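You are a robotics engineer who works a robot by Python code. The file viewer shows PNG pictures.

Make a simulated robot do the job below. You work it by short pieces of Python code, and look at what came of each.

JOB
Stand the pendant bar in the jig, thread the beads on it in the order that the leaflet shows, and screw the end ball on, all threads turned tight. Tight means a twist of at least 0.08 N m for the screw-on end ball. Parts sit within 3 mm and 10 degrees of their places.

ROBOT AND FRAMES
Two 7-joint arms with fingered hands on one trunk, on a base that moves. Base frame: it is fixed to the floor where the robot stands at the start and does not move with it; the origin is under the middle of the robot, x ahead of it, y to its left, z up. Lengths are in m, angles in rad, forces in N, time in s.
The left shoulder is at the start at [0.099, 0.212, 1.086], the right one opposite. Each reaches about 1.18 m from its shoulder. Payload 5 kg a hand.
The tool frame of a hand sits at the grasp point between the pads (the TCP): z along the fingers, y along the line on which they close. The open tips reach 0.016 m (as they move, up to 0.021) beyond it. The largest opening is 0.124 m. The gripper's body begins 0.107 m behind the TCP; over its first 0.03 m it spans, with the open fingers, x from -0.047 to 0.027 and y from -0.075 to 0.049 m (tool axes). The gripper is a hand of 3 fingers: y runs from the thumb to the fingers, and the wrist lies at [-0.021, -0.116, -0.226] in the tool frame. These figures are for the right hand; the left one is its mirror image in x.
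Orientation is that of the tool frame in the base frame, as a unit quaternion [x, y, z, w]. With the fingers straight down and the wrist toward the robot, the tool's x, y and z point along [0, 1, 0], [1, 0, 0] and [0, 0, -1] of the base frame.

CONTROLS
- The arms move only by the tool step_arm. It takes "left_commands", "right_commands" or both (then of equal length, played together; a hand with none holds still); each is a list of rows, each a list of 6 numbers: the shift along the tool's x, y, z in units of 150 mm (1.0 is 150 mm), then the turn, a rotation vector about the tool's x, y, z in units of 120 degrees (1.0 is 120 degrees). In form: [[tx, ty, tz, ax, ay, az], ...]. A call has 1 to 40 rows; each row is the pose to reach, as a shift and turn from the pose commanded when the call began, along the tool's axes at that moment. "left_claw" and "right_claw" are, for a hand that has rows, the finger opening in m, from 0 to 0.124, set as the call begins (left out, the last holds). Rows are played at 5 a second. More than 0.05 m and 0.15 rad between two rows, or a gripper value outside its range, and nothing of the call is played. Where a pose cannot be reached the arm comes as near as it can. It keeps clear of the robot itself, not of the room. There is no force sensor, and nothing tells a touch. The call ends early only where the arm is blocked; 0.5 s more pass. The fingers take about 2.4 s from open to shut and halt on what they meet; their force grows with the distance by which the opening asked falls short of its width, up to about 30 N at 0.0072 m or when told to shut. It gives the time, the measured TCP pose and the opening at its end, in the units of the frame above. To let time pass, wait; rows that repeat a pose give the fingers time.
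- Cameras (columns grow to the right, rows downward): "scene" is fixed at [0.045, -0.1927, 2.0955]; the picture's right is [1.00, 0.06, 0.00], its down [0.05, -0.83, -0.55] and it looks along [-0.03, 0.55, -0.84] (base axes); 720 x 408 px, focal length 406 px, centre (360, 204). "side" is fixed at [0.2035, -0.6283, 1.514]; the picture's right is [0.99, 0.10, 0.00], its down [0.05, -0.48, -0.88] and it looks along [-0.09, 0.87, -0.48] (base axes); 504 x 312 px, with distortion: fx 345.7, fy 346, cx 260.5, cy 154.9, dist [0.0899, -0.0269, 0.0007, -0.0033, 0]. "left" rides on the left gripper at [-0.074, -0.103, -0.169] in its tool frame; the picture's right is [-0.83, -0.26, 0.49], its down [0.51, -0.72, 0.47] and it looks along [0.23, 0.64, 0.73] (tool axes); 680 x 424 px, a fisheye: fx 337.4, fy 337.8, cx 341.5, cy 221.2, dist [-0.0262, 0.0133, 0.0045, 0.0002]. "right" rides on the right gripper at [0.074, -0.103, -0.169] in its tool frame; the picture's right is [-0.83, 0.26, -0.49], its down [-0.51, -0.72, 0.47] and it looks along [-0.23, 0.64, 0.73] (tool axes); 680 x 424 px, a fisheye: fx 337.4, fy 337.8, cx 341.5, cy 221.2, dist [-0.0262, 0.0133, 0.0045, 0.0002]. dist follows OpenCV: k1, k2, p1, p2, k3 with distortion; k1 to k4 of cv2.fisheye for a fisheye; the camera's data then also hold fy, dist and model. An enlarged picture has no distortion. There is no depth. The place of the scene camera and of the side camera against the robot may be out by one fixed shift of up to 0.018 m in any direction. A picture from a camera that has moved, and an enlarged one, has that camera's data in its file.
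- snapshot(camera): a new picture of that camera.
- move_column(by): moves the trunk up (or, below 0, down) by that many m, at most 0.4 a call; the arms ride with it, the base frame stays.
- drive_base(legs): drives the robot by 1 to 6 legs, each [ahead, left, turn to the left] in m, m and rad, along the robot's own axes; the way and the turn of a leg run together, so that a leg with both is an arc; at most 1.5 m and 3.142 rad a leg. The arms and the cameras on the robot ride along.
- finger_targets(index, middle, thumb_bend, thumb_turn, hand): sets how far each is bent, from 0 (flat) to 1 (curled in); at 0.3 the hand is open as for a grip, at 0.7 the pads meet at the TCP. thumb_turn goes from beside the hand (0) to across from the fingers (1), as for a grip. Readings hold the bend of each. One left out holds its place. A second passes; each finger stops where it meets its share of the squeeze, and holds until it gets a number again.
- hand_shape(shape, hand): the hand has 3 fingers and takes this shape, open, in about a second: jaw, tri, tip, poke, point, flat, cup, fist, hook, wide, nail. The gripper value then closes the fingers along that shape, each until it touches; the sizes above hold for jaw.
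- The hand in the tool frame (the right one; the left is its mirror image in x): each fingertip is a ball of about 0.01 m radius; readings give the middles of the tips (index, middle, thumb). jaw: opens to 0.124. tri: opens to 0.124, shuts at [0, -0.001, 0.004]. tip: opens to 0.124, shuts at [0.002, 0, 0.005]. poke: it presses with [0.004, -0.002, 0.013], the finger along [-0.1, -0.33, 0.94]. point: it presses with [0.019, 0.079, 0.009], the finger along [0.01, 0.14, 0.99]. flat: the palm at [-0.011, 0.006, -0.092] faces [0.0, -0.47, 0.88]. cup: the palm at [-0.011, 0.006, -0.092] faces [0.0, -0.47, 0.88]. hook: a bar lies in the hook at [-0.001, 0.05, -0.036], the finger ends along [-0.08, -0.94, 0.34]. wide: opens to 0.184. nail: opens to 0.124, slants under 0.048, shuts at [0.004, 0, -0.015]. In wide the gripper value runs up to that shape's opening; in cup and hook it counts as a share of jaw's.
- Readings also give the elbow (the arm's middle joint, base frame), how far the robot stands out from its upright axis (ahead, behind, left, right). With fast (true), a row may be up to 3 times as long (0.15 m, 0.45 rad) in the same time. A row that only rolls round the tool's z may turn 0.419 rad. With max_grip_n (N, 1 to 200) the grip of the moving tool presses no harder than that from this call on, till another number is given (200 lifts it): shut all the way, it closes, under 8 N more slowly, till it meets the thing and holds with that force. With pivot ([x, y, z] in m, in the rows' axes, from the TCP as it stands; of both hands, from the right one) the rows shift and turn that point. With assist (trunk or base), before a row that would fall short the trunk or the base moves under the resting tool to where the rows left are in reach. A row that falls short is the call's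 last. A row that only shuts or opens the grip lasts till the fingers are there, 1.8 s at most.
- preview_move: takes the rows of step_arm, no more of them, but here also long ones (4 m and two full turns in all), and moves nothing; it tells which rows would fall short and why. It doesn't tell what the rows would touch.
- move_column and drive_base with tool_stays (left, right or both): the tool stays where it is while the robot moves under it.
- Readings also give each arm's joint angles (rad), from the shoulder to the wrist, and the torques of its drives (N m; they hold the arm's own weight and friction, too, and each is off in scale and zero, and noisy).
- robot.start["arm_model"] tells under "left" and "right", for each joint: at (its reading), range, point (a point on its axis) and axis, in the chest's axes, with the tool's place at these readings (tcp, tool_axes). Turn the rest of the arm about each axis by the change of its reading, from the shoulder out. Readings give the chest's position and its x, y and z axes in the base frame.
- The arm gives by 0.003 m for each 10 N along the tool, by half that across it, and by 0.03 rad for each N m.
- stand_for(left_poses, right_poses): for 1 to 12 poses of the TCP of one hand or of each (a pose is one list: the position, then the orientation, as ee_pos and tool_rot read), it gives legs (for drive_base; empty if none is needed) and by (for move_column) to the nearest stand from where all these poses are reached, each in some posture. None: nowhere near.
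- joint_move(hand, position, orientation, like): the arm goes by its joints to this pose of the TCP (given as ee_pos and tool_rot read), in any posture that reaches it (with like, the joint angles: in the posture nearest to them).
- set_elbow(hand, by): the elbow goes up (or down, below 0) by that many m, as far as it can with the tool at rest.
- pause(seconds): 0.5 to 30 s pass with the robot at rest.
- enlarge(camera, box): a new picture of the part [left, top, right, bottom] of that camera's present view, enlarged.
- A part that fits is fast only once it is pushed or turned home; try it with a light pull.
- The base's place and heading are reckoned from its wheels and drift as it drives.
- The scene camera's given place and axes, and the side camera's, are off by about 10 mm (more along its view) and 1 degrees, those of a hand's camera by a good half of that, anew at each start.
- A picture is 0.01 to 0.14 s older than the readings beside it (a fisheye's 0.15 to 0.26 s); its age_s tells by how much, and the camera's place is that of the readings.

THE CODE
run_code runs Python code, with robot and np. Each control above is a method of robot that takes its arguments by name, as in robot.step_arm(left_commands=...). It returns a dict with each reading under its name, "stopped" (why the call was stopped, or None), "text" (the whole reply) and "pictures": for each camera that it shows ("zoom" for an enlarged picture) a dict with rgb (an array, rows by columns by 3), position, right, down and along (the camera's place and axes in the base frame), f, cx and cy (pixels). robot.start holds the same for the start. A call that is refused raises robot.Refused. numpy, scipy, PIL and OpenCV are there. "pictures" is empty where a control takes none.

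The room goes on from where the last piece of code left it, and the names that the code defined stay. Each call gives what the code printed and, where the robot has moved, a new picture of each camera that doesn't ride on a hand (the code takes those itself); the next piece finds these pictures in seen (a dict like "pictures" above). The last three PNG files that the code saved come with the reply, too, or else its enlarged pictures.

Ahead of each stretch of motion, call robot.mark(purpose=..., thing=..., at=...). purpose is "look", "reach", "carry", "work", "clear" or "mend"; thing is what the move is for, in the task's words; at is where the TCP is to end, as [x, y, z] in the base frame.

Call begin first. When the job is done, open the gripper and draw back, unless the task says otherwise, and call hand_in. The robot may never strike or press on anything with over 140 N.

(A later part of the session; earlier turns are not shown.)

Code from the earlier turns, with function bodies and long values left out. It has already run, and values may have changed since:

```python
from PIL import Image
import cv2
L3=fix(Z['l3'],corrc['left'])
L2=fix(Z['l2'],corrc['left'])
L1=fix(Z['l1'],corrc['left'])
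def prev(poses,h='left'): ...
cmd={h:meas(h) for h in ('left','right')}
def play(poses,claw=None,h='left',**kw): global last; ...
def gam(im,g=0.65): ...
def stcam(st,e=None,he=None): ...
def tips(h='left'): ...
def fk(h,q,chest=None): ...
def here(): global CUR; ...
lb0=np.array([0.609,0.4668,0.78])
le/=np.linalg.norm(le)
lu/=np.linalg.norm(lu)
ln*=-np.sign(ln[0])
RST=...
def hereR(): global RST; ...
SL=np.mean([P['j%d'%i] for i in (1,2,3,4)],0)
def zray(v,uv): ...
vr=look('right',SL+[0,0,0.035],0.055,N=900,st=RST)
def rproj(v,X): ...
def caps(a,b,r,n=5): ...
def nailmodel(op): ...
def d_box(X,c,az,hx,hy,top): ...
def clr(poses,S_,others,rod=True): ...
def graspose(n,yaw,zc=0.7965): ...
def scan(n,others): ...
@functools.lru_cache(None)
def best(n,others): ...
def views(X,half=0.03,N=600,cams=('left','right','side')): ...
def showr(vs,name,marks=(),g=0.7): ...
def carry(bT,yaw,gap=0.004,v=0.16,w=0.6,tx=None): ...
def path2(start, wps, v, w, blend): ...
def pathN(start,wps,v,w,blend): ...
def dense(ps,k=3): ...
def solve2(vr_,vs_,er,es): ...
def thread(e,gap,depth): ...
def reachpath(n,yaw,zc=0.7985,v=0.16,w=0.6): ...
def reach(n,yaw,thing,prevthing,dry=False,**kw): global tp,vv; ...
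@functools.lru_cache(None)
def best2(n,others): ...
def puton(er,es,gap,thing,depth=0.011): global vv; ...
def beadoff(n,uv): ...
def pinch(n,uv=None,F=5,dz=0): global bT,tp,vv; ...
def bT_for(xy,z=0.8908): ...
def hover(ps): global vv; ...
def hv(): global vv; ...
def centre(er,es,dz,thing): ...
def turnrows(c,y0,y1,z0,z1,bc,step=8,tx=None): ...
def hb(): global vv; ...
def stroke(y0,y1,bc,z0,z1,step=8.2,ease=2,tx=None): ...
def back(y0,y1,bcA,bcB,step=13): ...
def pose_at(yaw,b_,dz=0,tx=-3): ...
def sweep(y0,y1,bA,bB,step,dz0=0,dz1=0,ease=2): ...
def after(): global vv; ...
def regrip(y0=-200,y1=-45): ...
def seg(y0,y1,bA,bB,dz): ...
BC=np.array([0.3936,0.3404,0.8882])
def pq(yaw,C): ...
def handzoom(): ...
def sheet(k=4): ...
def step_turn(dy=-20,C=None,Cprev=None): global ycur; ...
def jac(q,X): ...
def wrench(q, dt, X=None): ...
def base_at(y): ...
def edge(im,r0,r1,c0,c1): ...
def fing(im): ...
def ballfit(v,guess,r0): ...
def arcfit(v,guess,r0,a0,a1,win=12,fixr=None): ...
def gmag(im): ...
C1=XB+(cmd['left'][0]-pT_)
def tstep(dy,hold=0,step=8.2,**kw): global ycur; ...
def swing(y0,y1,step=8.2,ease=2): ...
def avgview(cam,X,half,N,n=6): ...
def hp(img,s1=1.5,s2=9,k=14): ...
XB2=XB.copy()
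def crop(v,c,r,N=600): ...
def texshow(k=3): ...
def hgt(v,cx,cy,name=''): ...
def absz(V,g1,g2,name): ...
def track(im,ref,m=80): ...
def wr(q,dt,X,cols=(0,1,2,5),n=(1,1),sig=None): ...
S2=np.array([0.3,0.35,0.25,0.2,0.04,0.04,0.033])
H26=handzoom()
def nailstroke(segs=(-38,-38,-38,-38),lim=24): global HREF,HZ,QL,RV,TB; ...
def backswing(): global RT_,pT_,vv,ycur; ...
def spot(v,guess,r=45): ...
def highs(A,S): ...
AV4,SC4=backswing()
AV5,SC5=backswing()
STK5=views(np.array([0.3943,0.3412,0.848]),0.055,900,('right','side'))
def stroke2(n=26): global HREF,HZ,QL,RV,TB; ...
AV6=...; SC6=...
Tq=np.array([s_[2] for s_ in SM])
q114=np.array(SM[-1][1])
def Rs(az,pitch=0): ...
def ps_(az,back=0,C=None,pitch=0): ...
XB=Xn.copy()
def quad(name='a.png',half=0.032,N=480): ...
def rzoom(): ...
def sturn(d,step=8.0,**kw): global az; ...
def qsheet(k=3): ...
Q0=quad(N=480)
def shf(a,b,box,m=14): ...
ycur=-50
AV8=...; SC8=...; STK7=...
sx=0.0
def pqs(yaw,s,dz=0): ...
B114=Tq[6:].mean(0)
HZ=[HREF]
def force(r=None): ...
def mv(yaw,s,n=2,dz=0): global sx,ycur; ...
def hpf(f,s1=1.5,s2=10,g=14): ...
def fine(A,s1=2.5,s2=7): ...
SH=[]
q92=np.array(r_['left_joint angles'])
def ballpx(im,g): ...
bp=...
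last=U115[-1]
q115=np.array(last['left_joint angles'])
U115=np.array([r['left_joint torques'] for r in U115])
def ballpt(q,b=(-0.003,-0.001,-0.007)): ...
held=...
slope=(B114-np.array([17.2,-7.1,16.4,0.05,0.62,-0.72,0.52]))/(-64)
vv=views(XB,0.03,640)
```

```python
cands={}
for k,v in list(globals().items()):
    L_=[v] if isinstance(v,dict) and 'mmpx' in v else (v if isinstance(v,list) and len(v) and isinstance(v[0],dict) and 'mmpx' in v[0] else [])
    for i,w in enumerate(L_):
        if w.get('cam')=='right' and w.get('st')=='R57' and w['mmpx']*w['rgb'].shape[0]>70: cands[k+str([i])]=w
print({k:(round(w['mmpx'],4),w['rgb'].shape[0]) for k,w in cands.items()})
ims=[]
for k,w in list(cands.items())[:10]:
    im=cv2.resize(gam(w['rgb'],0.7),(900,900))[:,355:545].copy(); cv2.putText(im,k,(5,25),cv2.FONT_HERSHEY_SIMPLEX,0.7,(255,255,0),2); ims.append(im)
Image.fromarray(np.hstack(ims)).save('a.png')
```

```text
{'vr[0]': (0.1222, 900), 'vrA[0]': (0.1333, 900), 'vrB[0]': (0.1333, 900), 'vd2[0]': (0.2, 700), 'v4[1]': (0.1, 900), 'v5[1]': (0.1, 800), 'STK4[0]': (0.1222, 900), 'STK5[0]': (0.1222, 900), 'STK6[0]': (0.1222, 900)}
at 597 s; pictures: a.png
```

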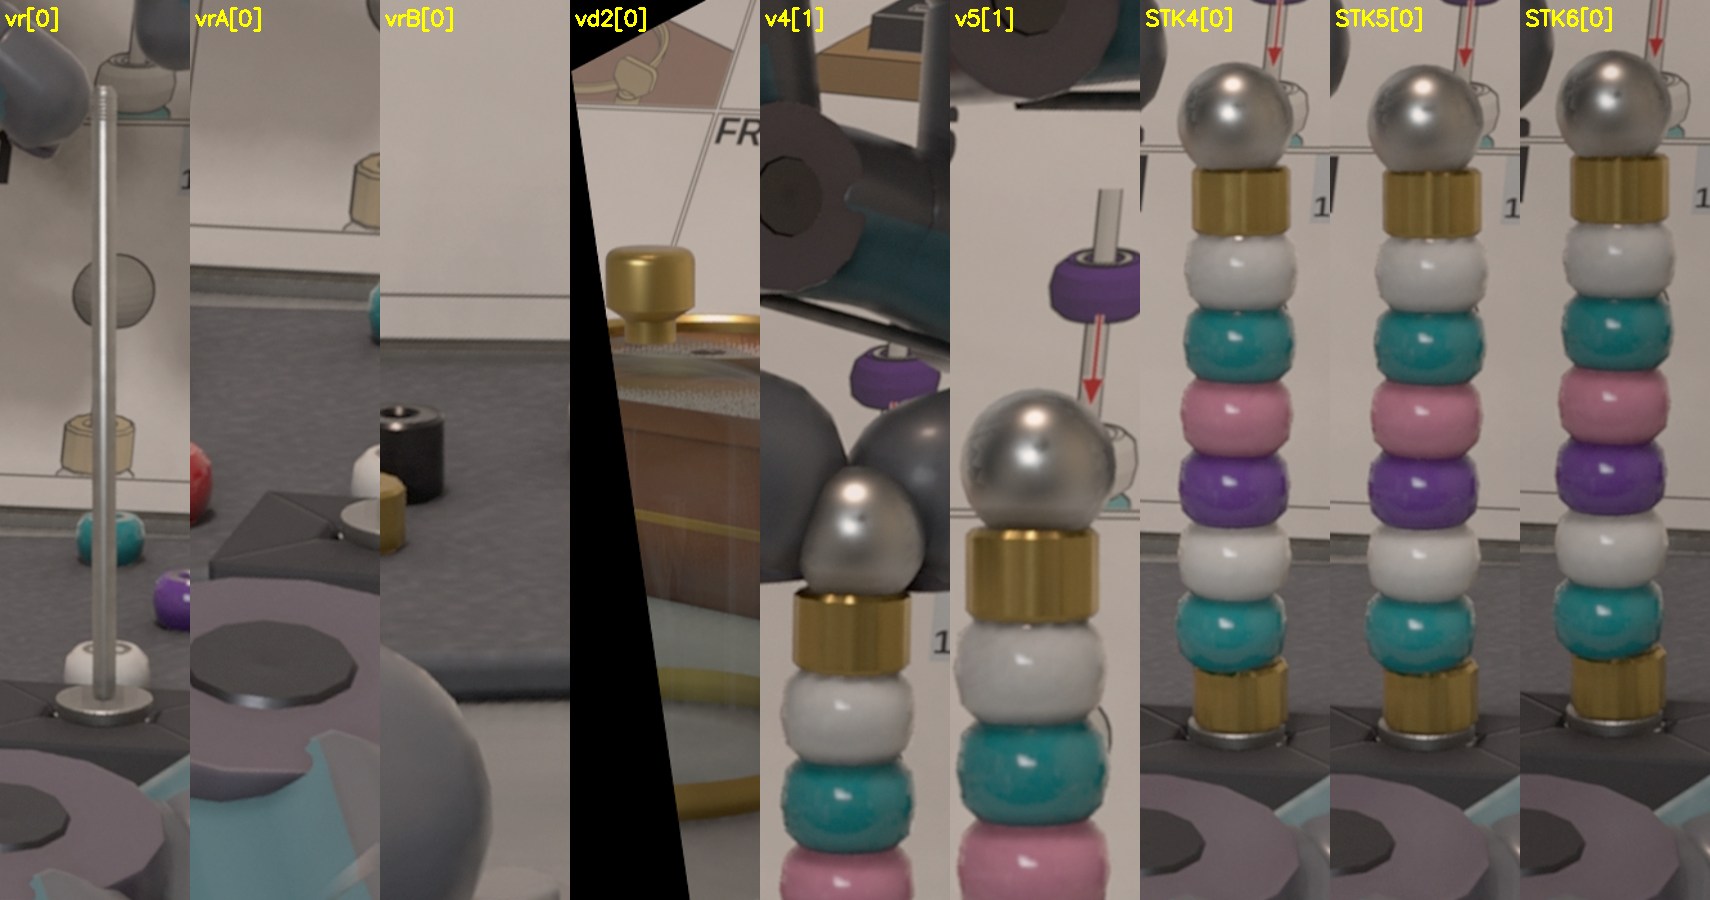

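```python
def zat(v,uv,dr=0):
    o,d=zray(v,np.array(uv,float)); ax_=np.array([0.3943,0.3413]); h=d[:2]/np.linalg.norm(d[:2]); t=((ax_-o[:2])@h+dr/1000)/np.linalg.norm(d[:2]); return (o+t*d)[2]*1000
def cropz(v,x0,y0,w,h,k):
    im=cv2.resize(gam(v['rgb'],0.7)[y0:y0+h,x0:x0+w],None,fx=k,fy=k,interpolation=cv2.INTER_CUBIC)
    for y in range((y0//10+1)*10,y0+h,10):
        cv2.line(im,(0,int((y-y0)*k)),(14,int((y-y0)*k)),(255,255,0),1); cv2.putText(im,str(y),(16,int((y-y0)*k)+5),cv2.FONT_HERSHEY_SIMPLEX,0.5,(255,255,0),1)
    return im
A_=np.hstack([cropz(vr,385,70,150,110,6),cropz(STK5[0],380,140,150,110,6)]); B_=np.hstack([cropz(vr,385,640,150,110,6),cropz(STK5[0],380,645,150,110,6)])
Image.fromarray(np.vstack([A_,B_])).save('a.png')
print([(y,round(zat(vr,(460,y)),2)) for y in (80,90,100,110,120,130,690,700,710,720)])
print([(y,round(zat(STK5[0],(455,y)),2)) for y in (65,120,170,240,660,720,730,740)])
```

```text
[(80, np.float64(889.29)), (90, np.float64(888.12)), (100, np.float64(886.94)), (110, np.float64(885.77)), (120, np.float64(884.59)), (130, np.float64(883.41)), (690, np.float64(814.09)), (700, np.float64(812.79)), (710, np.float64(811.49)), (720, np.float64(810.18))]
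[(65, np.float64(894.48)), (120, np.float64(888.01)), (170, np.float64(882.08)), (240, np.float64(873.7)), (660, np.float64(821.4)), (720, np.float64(813.64)), (730, np.float64(812.34)), (740, np.float64(811.03))]
at 597 s; pictures: a.png
```

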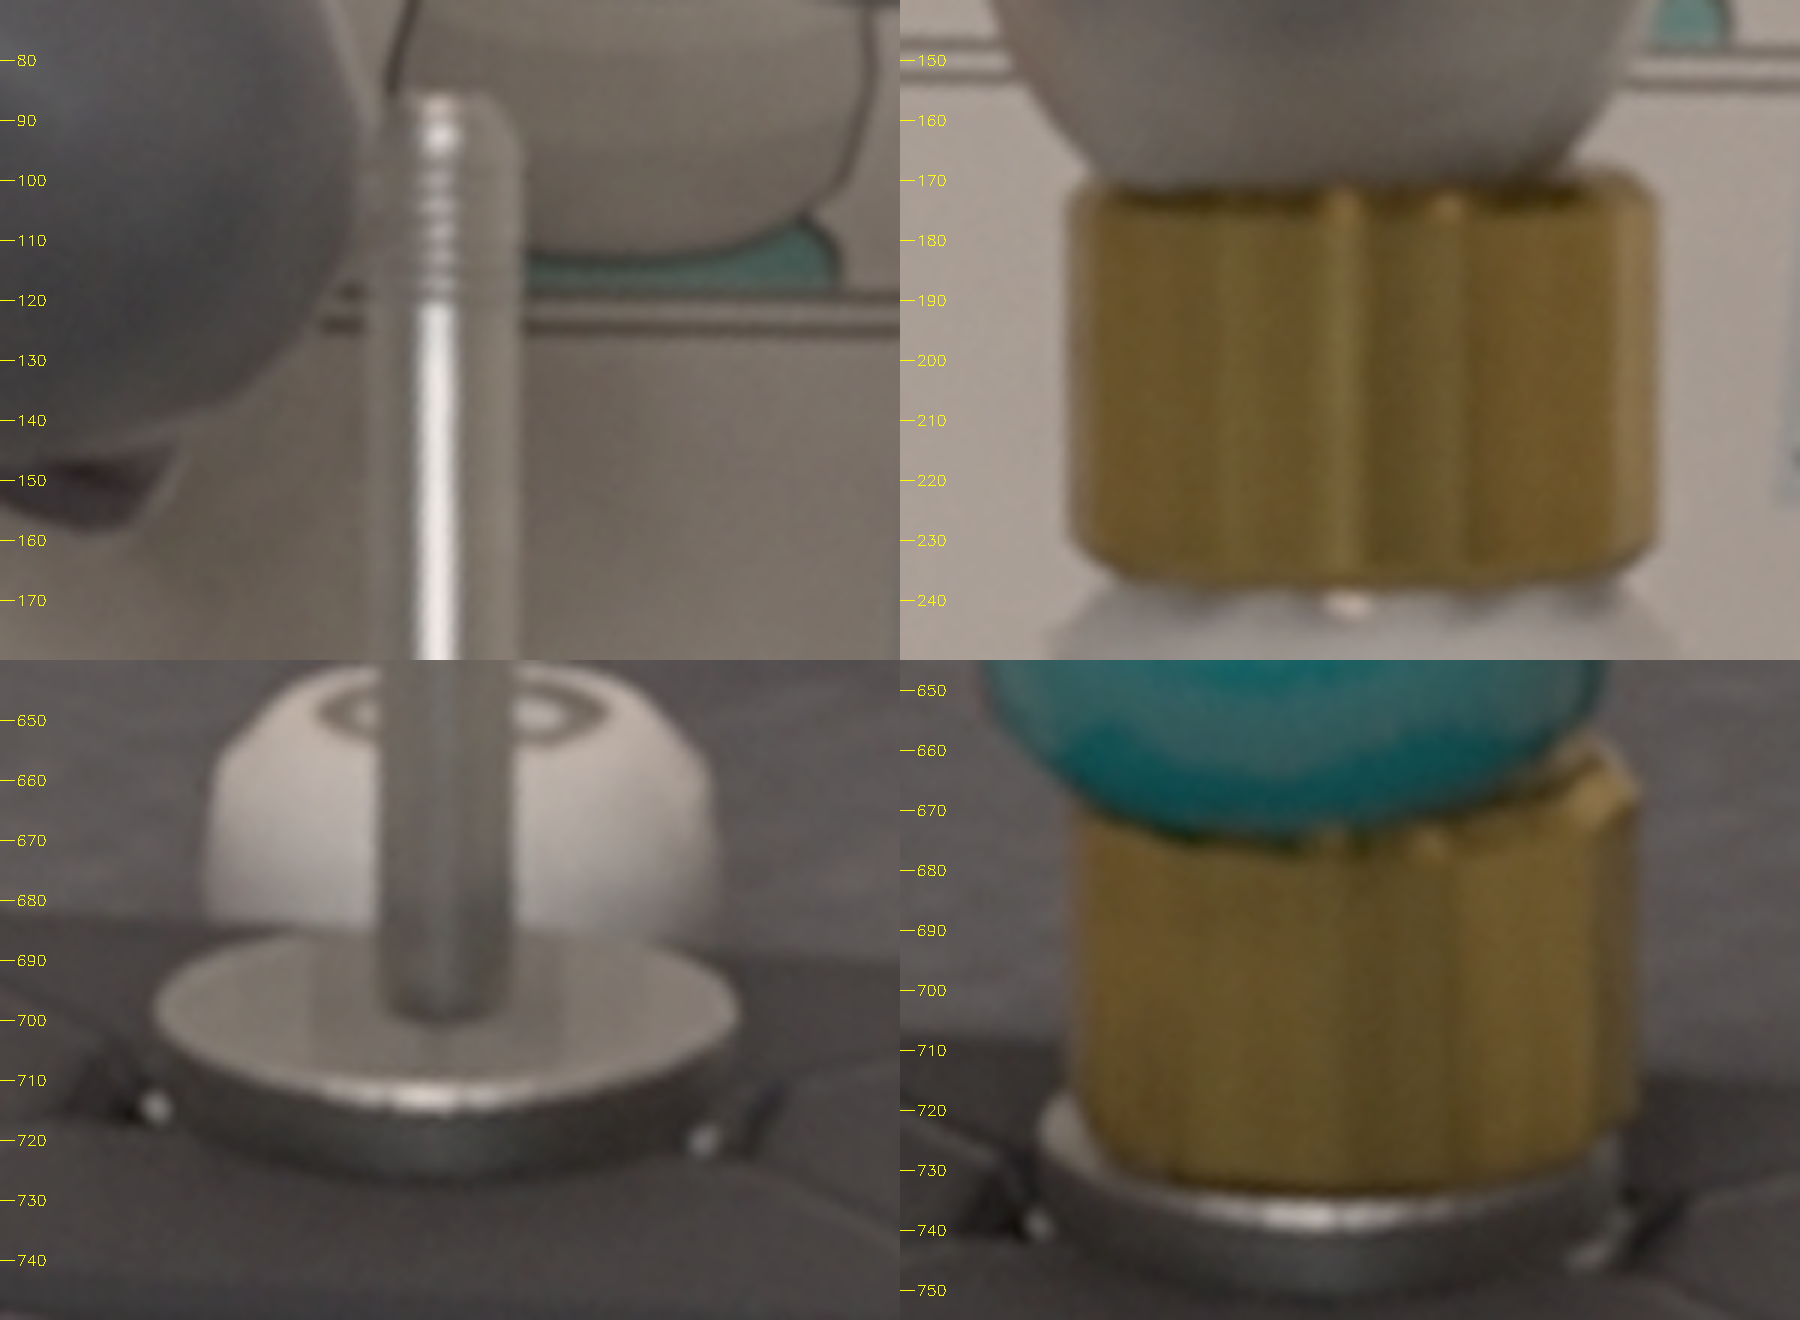

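```python
ims=[cv2.resize(gam(w['rgb'],0.8),(640,640)) for w in (L1,L2,L3)]
im2=[cv2.resize(gam(Q0[1]['z']['rgb'],0.8),(640,640)),cv2.resize(gam(vr['rgb'],0.8)[380:520,370:510],(640,640),interpolation=cv2.INTER_CUBIC),cv2.resize(gam(robot.snapshot(camera='left')['pictures']['left']['rgb'],0.8),(640,640))]
Image.fromarray(np.vstack([np.hstack(ims),np.hstack(im2)])).save('a.png')
hereR(); p11=lb0; print(lb0,le,lu,ln)
```

```text
R147 tool at [0.3205 0.2806 0.8326] read-cmd [-0.1359 -1.4679 -0.2626]
[0.609  0.4668 0.78  ] [ 0.1491 -0.9888  0.    ] [0.489  0.0713 0.8694] [-0.8597 -0.1296  0.4941]
at 597 s; pictures: a.png
```

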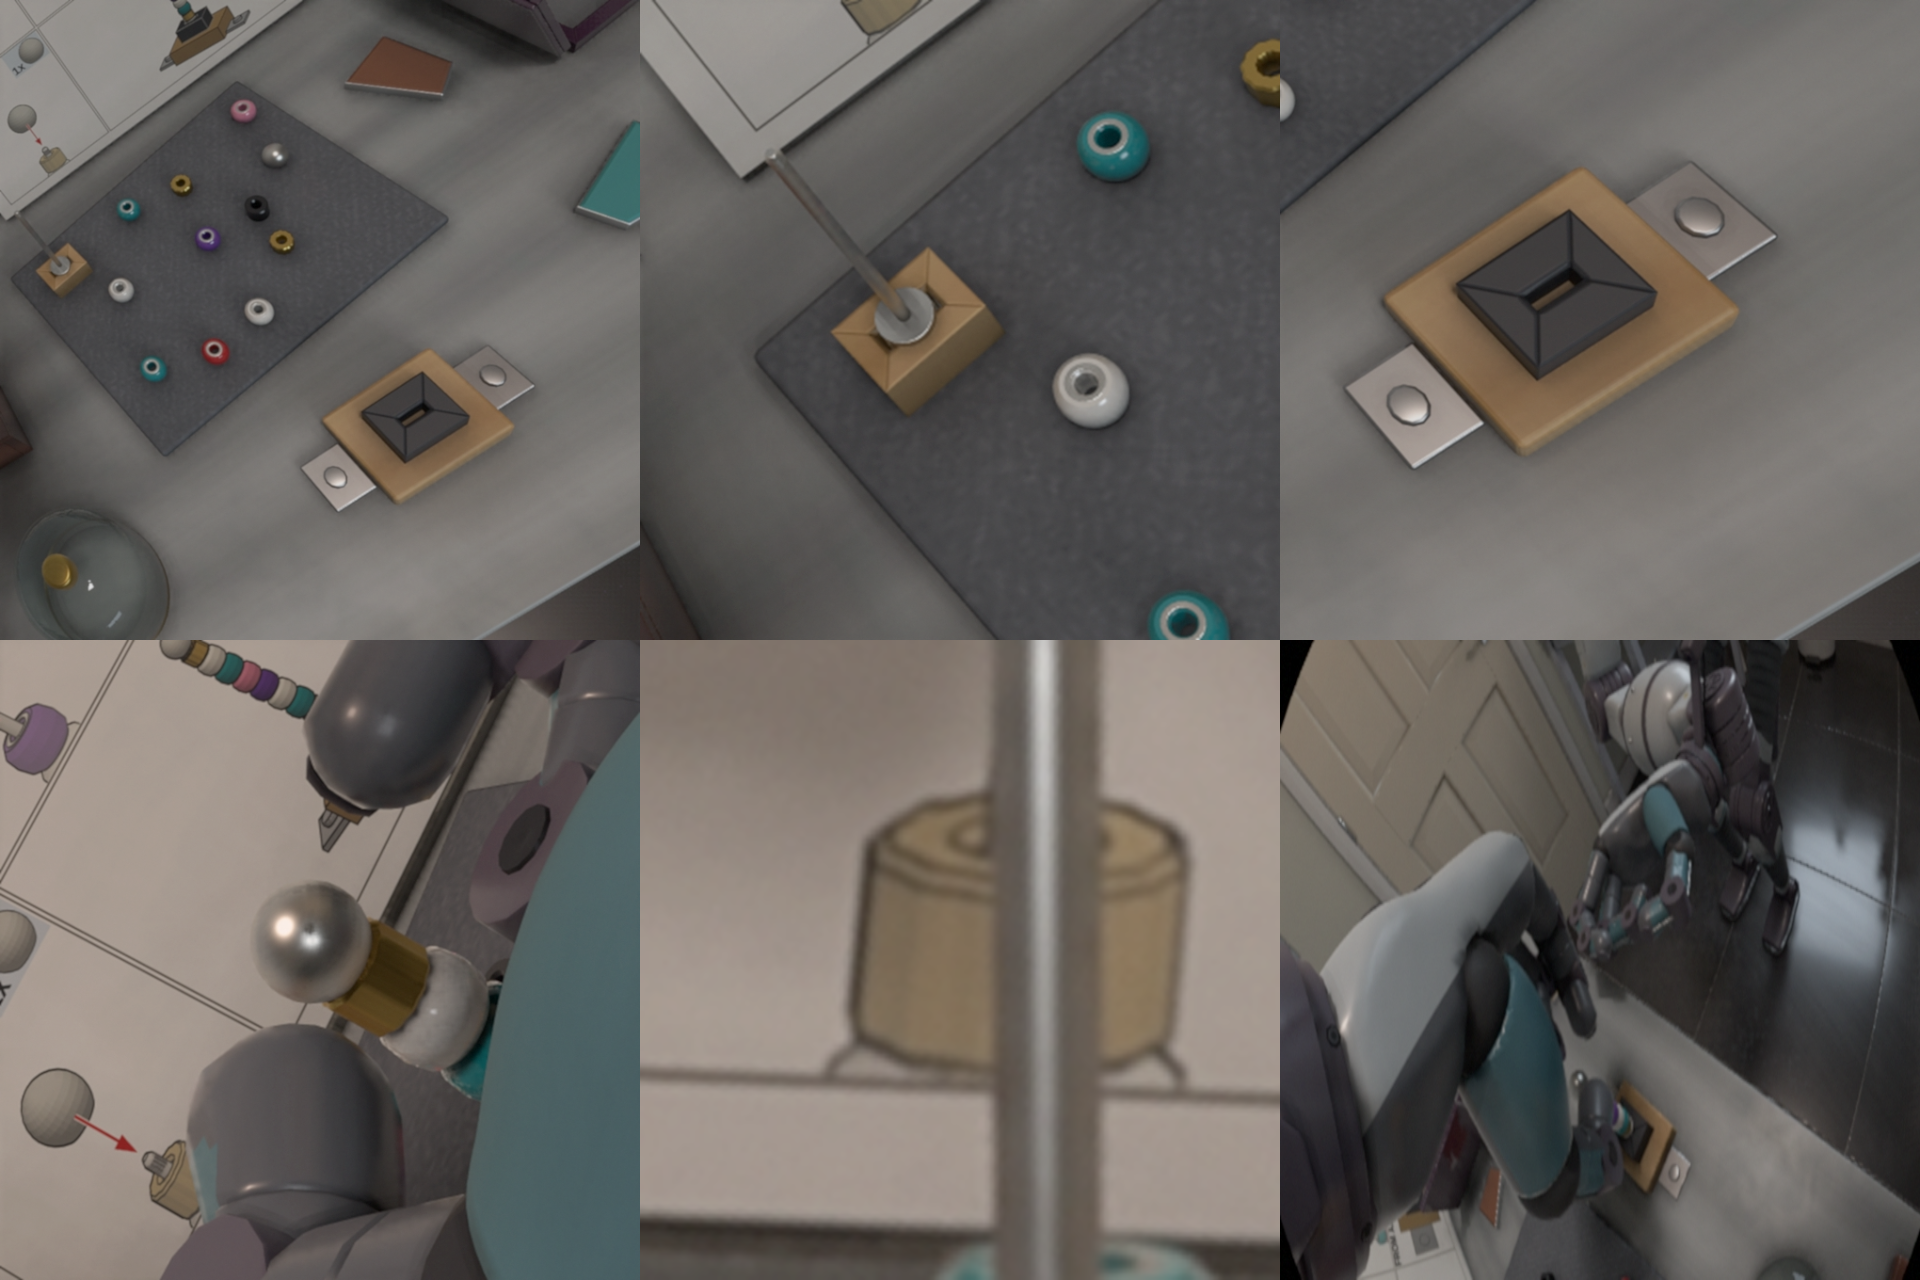

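```python
def onleaf(o,d):
    t=((lb0-o)@ln)/(d@ln); X=o+t*d; return np.array([(X-lb0)@le,(X-lb0)@lu])
def rect(z,st,c,half,N):
    o,R=stcam(st); g=(np.arange(N)+0.5-N/2)/N*2*half; U,V=np.meshgrid(c[0]+g,c[1]-g)
    X=lb0+U[...,None]*le+V[...,None]*lu; q=(X-o)@R
    return cv2.remap(z['rgb'],(q[...,0]/q[...,2]*z['f']+z['cx']-.5).astype(np.float32),(q[...,1]/q[...,2]*z['f']+z['cy']-.5).astype(np.float32),cv2.INTER_CUBIC)
def zr(z,st,uv):
    o,R=stcam(st); d=R@np.array([(uv[0]-z['cx'])/z['f'],(uv[1]-z['cy'])/z['f'],1]); return o,d/np.linalg.norm(d)
zq=Q0[1]['z']; k_=zq['rgb'].shape[1]/640; print(zq['rgb'].shape)
c11=onleaf(*zr(zq,Q0[1]['st'],(165*k_,(1170-640)*zq['rgb'].shape[0]/640)))
A_=rect(zq,Q0[1]['st'],c11,0.016,900)
robot.snapshot(camera='right'); zf=robot.enlarge(camera='right',box=[276,215,326,265])['pictures']['zoom']
cf=onleaf(*zr(zf,RST,(300,340))); print(c11,cf)
B_=rect(zf,RST,cf,0.040,1800)
Image.fromarray(gam(A_,0.8)).save('a.png'); Image.fromarray(gam(B_,0.8)[:,500:1400]).save('b.png')
```

```text
(680, 680, 3)
[0.0473 0.0221] [0.1723 0.0702]
at 597 s; pictures: a.png, b.png
```

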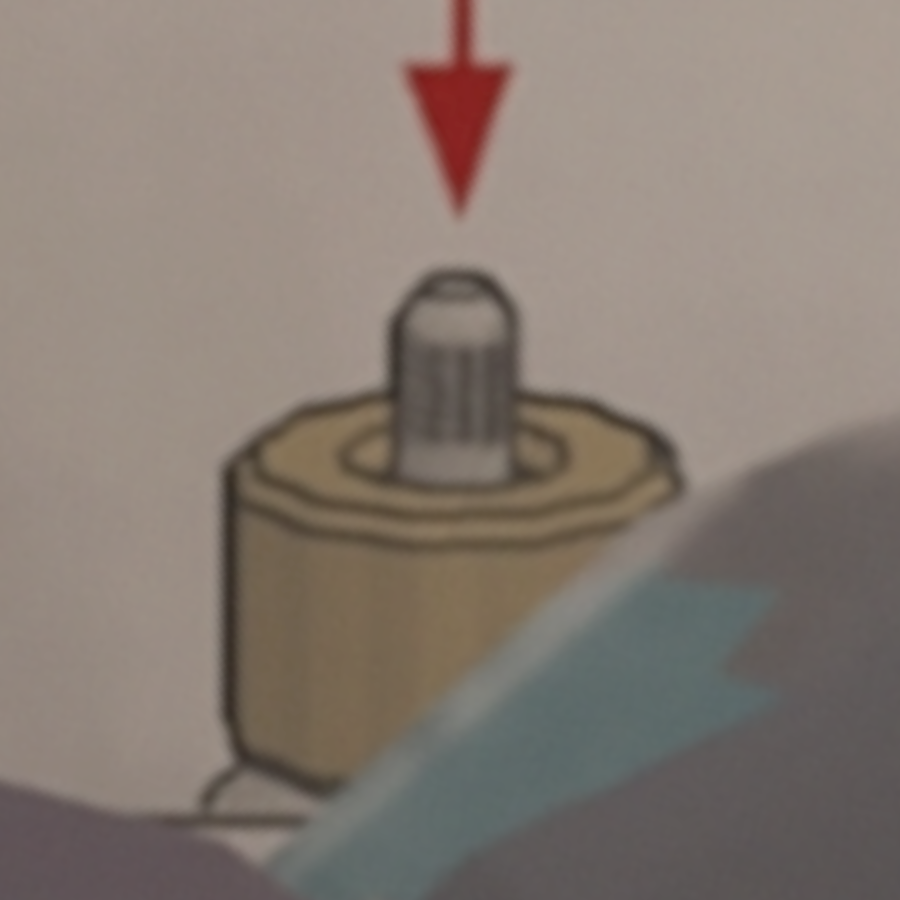

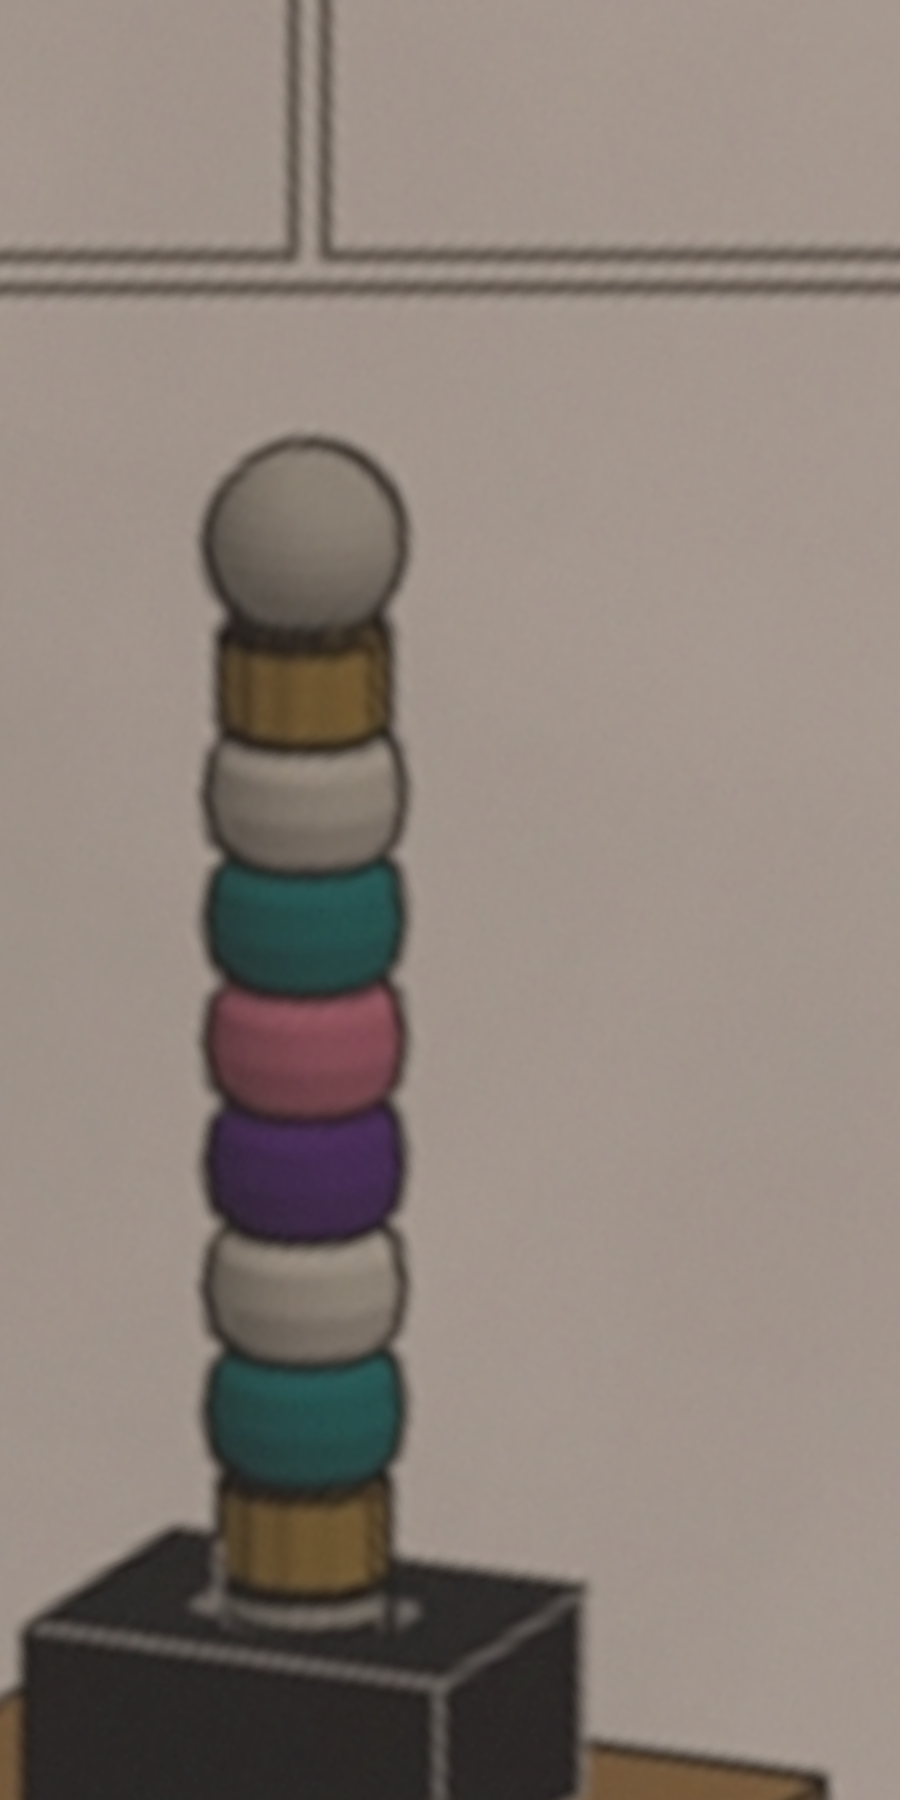

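```python
RST0=RST; RST='R144'
STK8=views(np.array([0.3943,0.3412,0.848]),0.055,900,('right','side')); RST=RST0
bx2={'gold top':(410,175,475,192),'g/w':(415,232,480,262),'w/t':(405,305,480,335),'t/p':(405,378,480,408),'p/p':(405,450,480,482),'p/w':(405,522,480,554),'w/t2':(405,595,480,625),'t/g':(410,665,480,695),'collar':(390,730,495,760),'jigL':(305,706,390,755),'1x':(535,205,580,232),'red':(235,665,305,745)}
for n,b in bx2.items(): print(n,np.round(np.array(shf(STK7[0]['rgb'],STK8[0]['rgb'],b,m=25))*0.1222,2))
Image.fromarray(np.hstack([gam(S_[0]['rgb'],0.7)[:,200:650] for S_ in (STK7,STK8)]+[gam(S_[1]['rgb'],0.7)[:,250:650] for S_ in (STK7,STK8)])).save('a.png')
```

```text
gold top [-0.94 -0.2 ]
g/w [-0.94  0.22]
w/t [-0.69  0.18]
t/p [-0.45  0.01]
p/p [-0.2   0.26]
p/w [ 0.01 -0.03]
w/t2 [0.04 0.15]
t/g [0.21 0.03]
collar [0.12 0.05]
jigL [nan nan]
1x [-0.04 -0.01]
red [-0.06  0.02]
at 597 s; pictures: a.png
```

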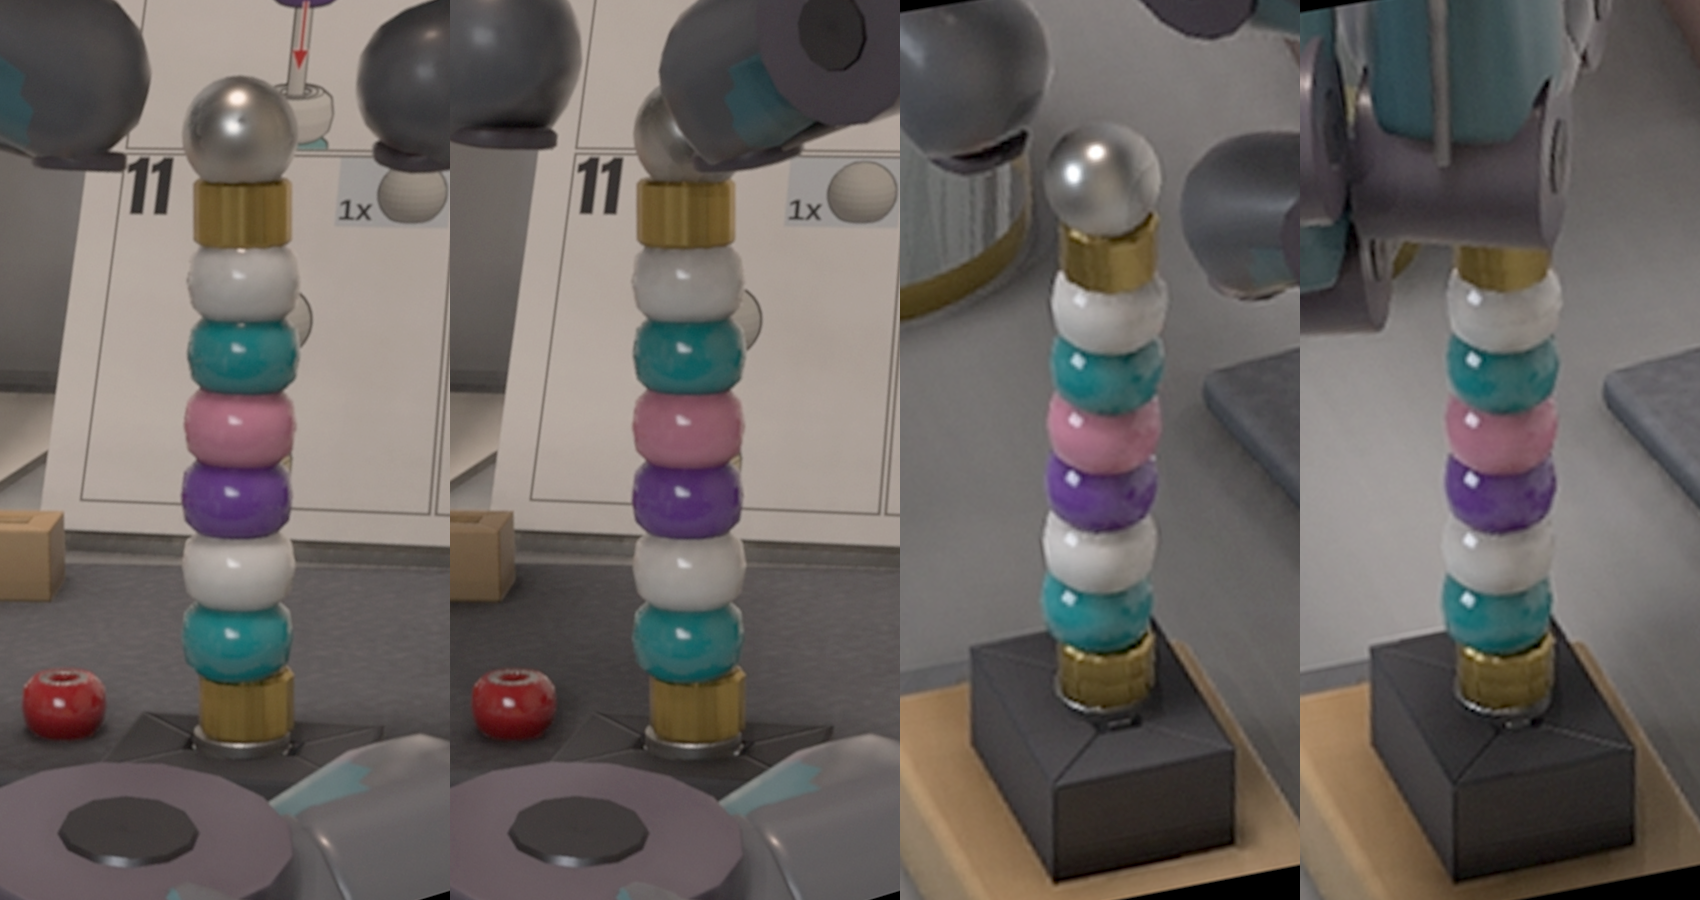

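```python
bq=np.array([-0.0044,-0.0012,-0.0087])
n_=12; ts=[0.35*t+0.65*(3*t*t-2*t**3) for t in np.arange(1,n_+1)/n_]
ps=[pqs(ycur+(-47-ycur)*t,sx*(1-t)) for t in ts]; print(prev(ps)['text'][:40])
robot.mark(purpose='reach',thing='end ball',at=[float(x) for x in ps[-1][0]])
play(ps+[ps[-1]]*3,claw=0.026); ycur=-47; sx=0
here()
vv=views(XB,0.024,640); tp=tips(); showr(vv,'a.png',[tp[0],tp[2]])
AV9,SC9={c:avgview(c,XB2,0.009,600) for c in ('side',)},avgview('scene',XB2,0.012,600)
for A,S_ in ((AV4,SC4),(AV5,SC5),(AV6,SC6),(AV8,SC8),(AV9,SC9)): print(highs(A,S_))
RST0=RST; RST='R144'; STK9=views(np.array([0.3943,0.3412,0.848]),0.055,900,('right','side')); RST=RST0
bx2['ball']=(395,82,485,165)
for n,b in bx2.items(): print(n,np.round(np.array(shf(STK7[0]['rgb'],STK9[0]['rgb'],b,m=25))*0.1222,2))
```

```text
every row is in reach
left fingertips at
t 599.6 stopped None pos [0.3988 0.3412 0.8802] err mm [-1.804  -2.7753  0.6014] rot err mrad [-0.7327  1.8602 -1.3591] gap 0.0243 tips [[-0.0049, 0.0234, -0.0133], [0.0128, -0.0044, -0.0574], [-0.0029, -0.0242, -0.0164]]
L148 tool at [0.3981 0.3421 0.8799] read-cmd [-2.9307 -3.2041  0.3261]
side grain diff 0.8064722222222223
scene grain diff 0.7617703703703703
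[392.1437 339.8365 890.3022]
[392.2725 340.1304 890.1366]
[392.2406 340.4383 890.128 ]
[392.2442 340.4946 890.1865]
[392.1011 340.1848 890.1891]
gold top [-0.78 -0.03]
g/w [-0.62  0.05]
w/t [-0.57  0.09]
t/p [-0.44  0.02]
p/p [-0.14  0.15]
p/w [0.07 0.05]
w/t2 [0.07 0.07]
t/g [0.17 0.05]
collar [0.14 0.05]
jigL [-0.04 -0.01]
1x [-0.04  0.01]
red [-0.04 -0.01]
ball [0.18 0.01]
at 600 s; pictures: scene, side, a.png
```

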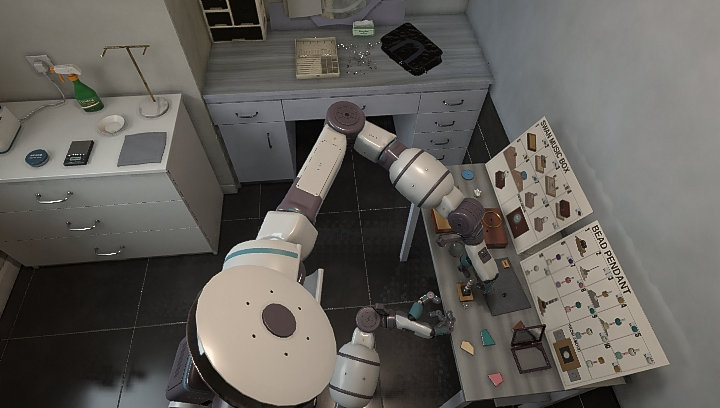

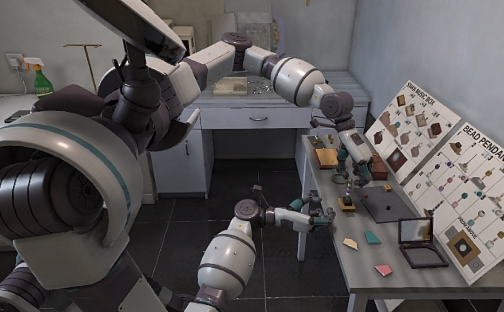

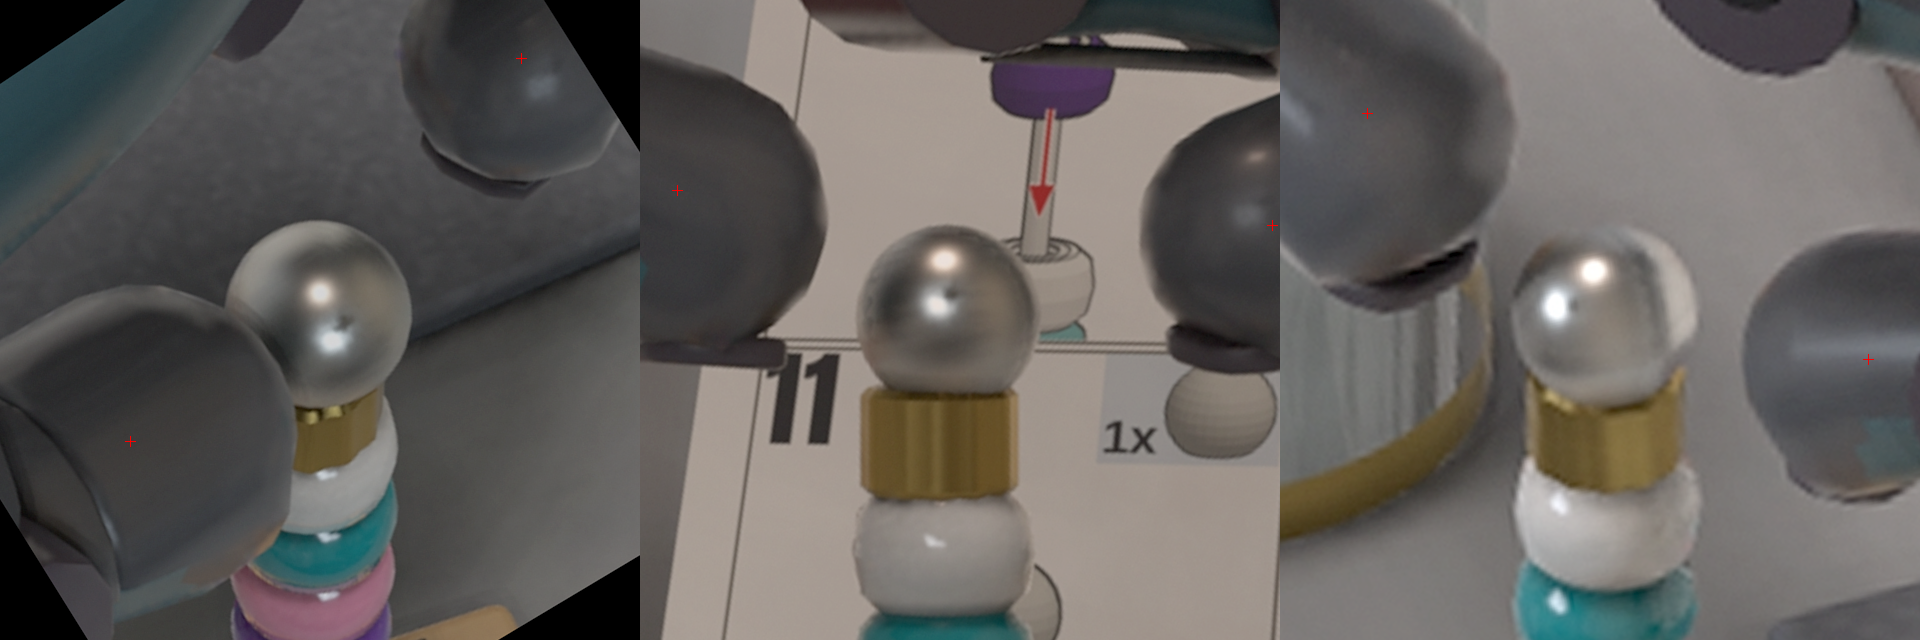

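```python
bq=np.array([-0.0044,-0.0004,-0.0082])
robot.mark(purpose='work',thing='end ball',at=[float(x) for x in pq(-130,C1)[0]])
play([pq(ycur,C1)]*2,claw=0.0,max_grip_n=6)
play([cmd['left']]*5,claw=0.0,max_grip_n=30)
HREF=handzoom(); print('grip vs H26',track(HREF,H26)); bp=ballpx(HREF,(386,340)); print(bp)
HZ=[HREF]; TB=views(SL+[0,0,0.002],0.012,400,('side',)); RV=views(BC+[0,0,-0.004],0.018,400,('right',)); QL=[]
if last['left_finger_gap']>0.001:
    for dy in (-46,-22,-22,-22,-20,-20):
        tstep(dy,step=7.7); tr=track(HZ[-1],H26); bp=ballpx(HZ[-1],bp); print('>>>',ycur,tr,bp.round(0))
        if tr['thumb'][0]-tr['index'][0]>50 or bp[0]>412 or bp[0]<362 or last['left_finger_gap']<0.0006: break
    SF=[]
    for k in range(6):
        r_=robot.pause(seconds=0.5); SF.append((r_['left_joint torques'],track(handzoom(),H26))); print(SF[-1])
    last=r_; qF=np.array(r_['left_joint angles'])
sheet(4)
```

```text
t 601.3 stopped None pos [0.3971 0.3429 0.8803] err mm [-2.9584 -1.6604  0.2014] rot err mrad [-0.733   1.8608 -3.2205] gap 0.004 tips [[-0.0064, 0.011, -0.0141], [0.0128, -0.0054, -0.0638], [-0.0031, -0.017, -0.0162]]
t 602.5 stopped None pos [0.3971 0.3429 0.8807] err mm [-2.9584 -1.6604  0.6014] rot err mrad [-0.733   1.8608 -3.2205] gap 0.0028 tips [[-0.0064, 0.01, -0.0132], [0.0132, -0.0034, -0.0702], [-0.0031, -0.017, -0.0162]]
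grip vs H26 {'index': (4.6, 1.1), 'thumb': (13.5, 5.1)}
[385.2093 352.7723]
t 604.2 stopped None pos [0.3995 0.34   0.8812] err mm [-1.4406 -1.2224  1.1014] rot err mrad [-7.9424  2.208   2.3703] gap 0.0018 tips [[-0.0064, 0.01, -0.0132], [0.0131, -0.0036, -0.0712], [-0.0056, -0.016, -0.0159]]
   (-93, [22.2, -4.99, 16.69, -1.14, 1.43, -0.09, 0.37])
   shift px {'index': (-1.9, 1.7), 'thumb': (41.4, -27.6)}
>>> -93 {'index': (3.0, 2.7), 'thumb': (43.0, -23.3)} [391. 349.]
t 605.2 stopped None pos [0.399  0.3367 0.8795] err mm [-1.3863 -2.9301 -0.5986] rot err mrad [-1.9533  0.433   0.7305] gap 0.0011 tips [[-0.0064, 0.01, -0.0132], [0.0131, -0.0036, -0.0712], [-0.0084, -0.0163, -0.0158]]
   (-115, [24.2, -3.24, 15.68, -0.45, 1.84, 0.58, 0.44])
   shift px {'index': (-3.2, 1.3), 'thumb': (56.1, -40.7)}
>>> -115 {'index': (1.8, 2.2), 'thumb': (69.7, -35.4)} [405. 347.]
([24.23, -3.78, 16.09, -0.82, 1.68, 0.54, 0.5], {'index': (2.0, 2.0), 'thumb': (66.4, -34.7)})
([23.38, -3.05, 16.39, -0.85, 1.75, 0.56, 0.4], {'index': (2.1, 2.0), 'thumb': (64.9, -33.9)})
([23.99, -3.81, 16.11, -1.01, 1.51, 0.54, 0.52], {'index': (1.8, 0.8), 'thumb': (33.9, -21.3)})
([23.99, -3.73, 15.79, -1.42, 1.54, 0.57, 0.43], {'index': (1.3, -0.1), 'thumb': (32.0, -20.4)})
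([23.74, -3.25, 16.0, -1.1, 1.51, 0.56, 0.46], {'index': (1.7, 1.0), 'thumb': (5.0, -11.8)})
([23.42, -3.2, 16.61, -1.15, 1.42, 0.53, 0.55], {'index': (1.3, 0.1), 'thumb': (5.0, -11.8)})
at 608 s; pictures: scene, side, a.png
```

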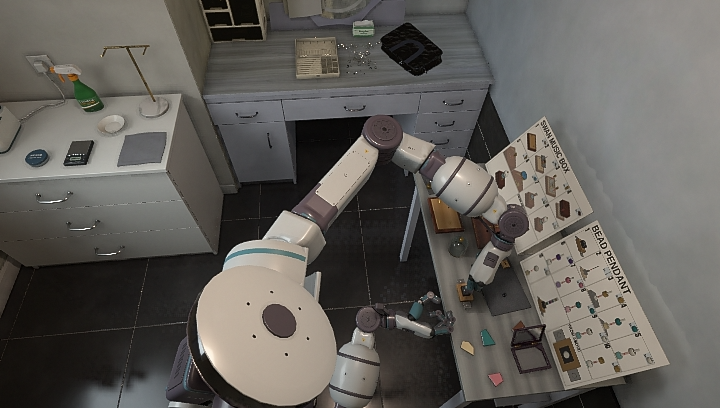

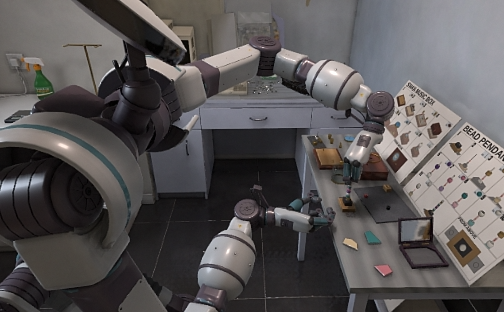

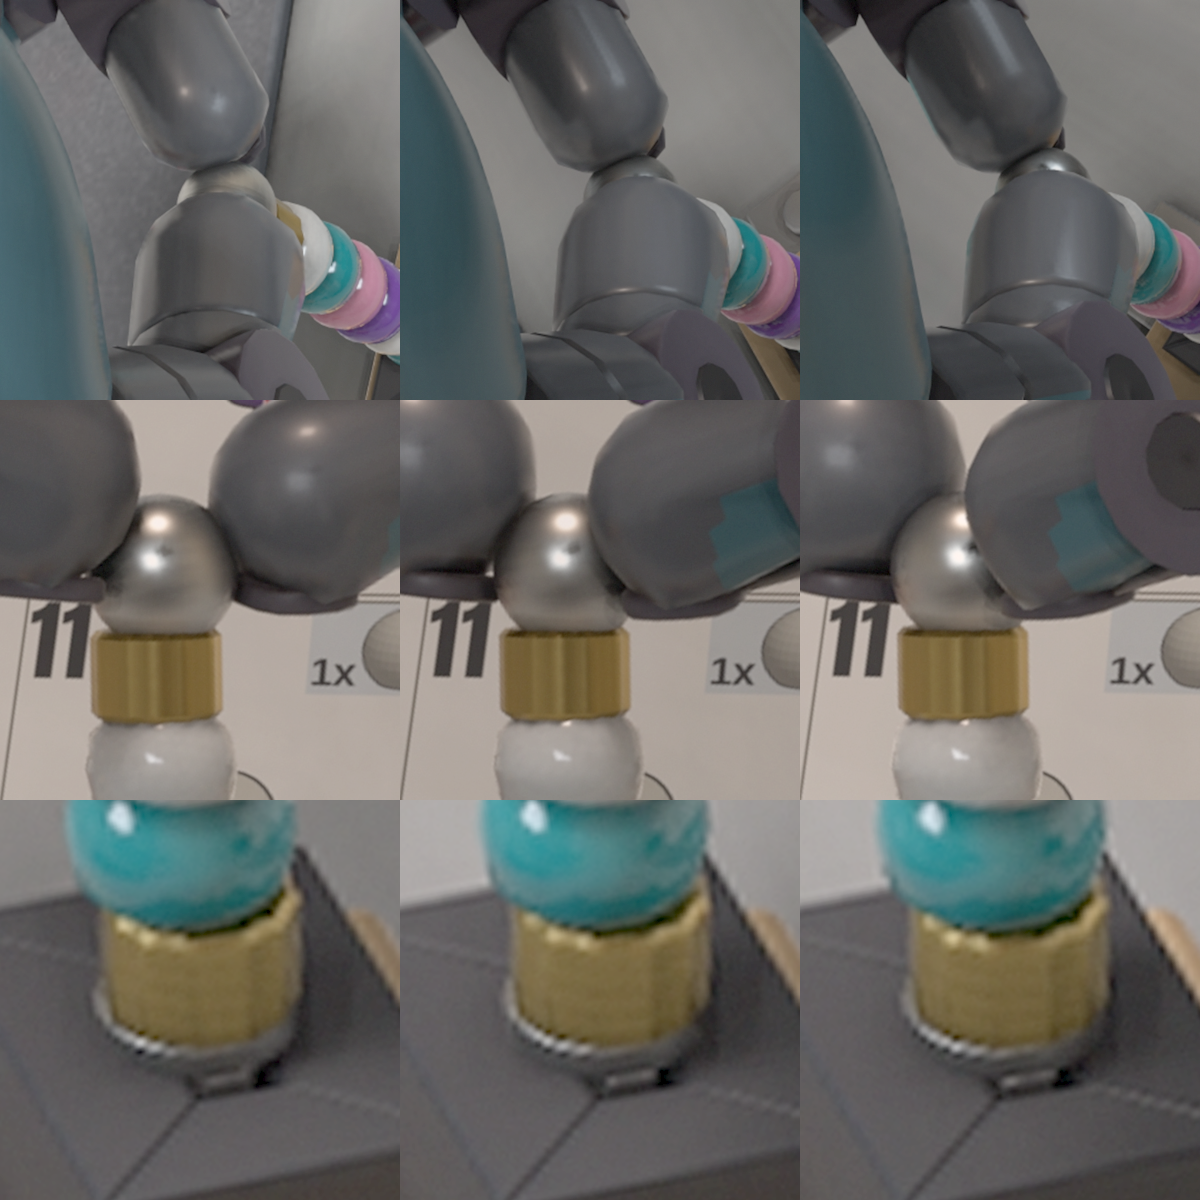

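```python
pUp=cmd['left'][0]+np.array([0,0,0.035])
robot.mark(purpose='clear',thing='end ball',at=[float(x) for x in pUp])
play([cmd['left']]*2,claw=0.030)
UF=[robot.pause(seconds=0.5) for _ in range(8)]; last=UF[-1]; UF=np.array([r['left_joint torques'] for r in UF]); print(UF.mean(0).round(3),UF.std(0).round(3),qF,q114)
LF=np.array([s_[0] for s_ in SF])
for nm,L_ in (('65px',LF[:2]),('33px',LF[2:4]),('5px',LF[4:]),('peak+65',np.vstack([[24.2,-3.24,15.68,-0.45,1.84,0.58,0.44],LF[:2]])),('G 54-65',Tq[1:5])):
    print(nm,wr(qF,L_.mean(0)-UF.mean(0),ballpt(qF),n=(len(L_),8),sig=S2))
here(); vv=views(XB,0.024,640); showr(vv,'a.png')
```

```text
t 610.0 stopped None pos [0.3988 0.3366 0.8795] err mm [-1.5863 -3.0301 -0.5986] rot err mrad [-1.087   4.3388 -1.2225] gap 0.0306 tips [[-0.004, 0.0245, -0.0142], [0.0124, -0.0045, -0.0583], [-0.0033, -0.0258, -0.0161]]
[23.736 -2.907 16.164 -1.052  1.542  0.548  0.585] [0.215 0.201 0.224 0.151 0.038 0.021 0.021] [ 2.285  1.107 -1.948  1.663 -0.848  1.326  1.513] [ 2.334  1.103 -2.012  1.672 -0.826  1.292  1.513]
65px (array([ 0.04 , -0.845,  0.184, -0.155]), array([0.135, 0.167, 0.263, 0.029]), array([ 0.2, -0.3,  0.9,  1.4, -0.7, -0. ,  0.5]))
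33px (array([ 0.277, -0.152, -0.035, -0.124]), array([0.135, 0.167, 0.263, 0.029]), array([-0.8,  2.3,  1.6,  1.6, -0.3, -0.3, -0.1]))
5px (array([ 0.281,  0.05 , -0.164, -0.088]), array([0.135, 0.167, 0.263, 0.029]), array([ 0.6,  0.8, -0.7,  0.3,  0.1, -0.2, -0.2]))
peak+65 (array([-0.083, -0.998,  0.167, -0.162]), array([0.116, 0.143, 0.225, 0.025]), array([-0.6, -0.9,  2. ,  1.5, -1. ,  0.1,  0.7]))
G 54-65 (array([-1.347, -0.07 , -2.795, -0.15 ]), array([0.104, 0.129, 0.203, 0.022]), array([-3. ,  4.7,  3.2,  1. ,  0.3, -0.5, -0.7]))
L149 tool at [0.3983 0.3379 0.8803] read-cmd [-2.1956 -2.9127  0.0494]
at 614 s; pictures: scene, side, a.png
```

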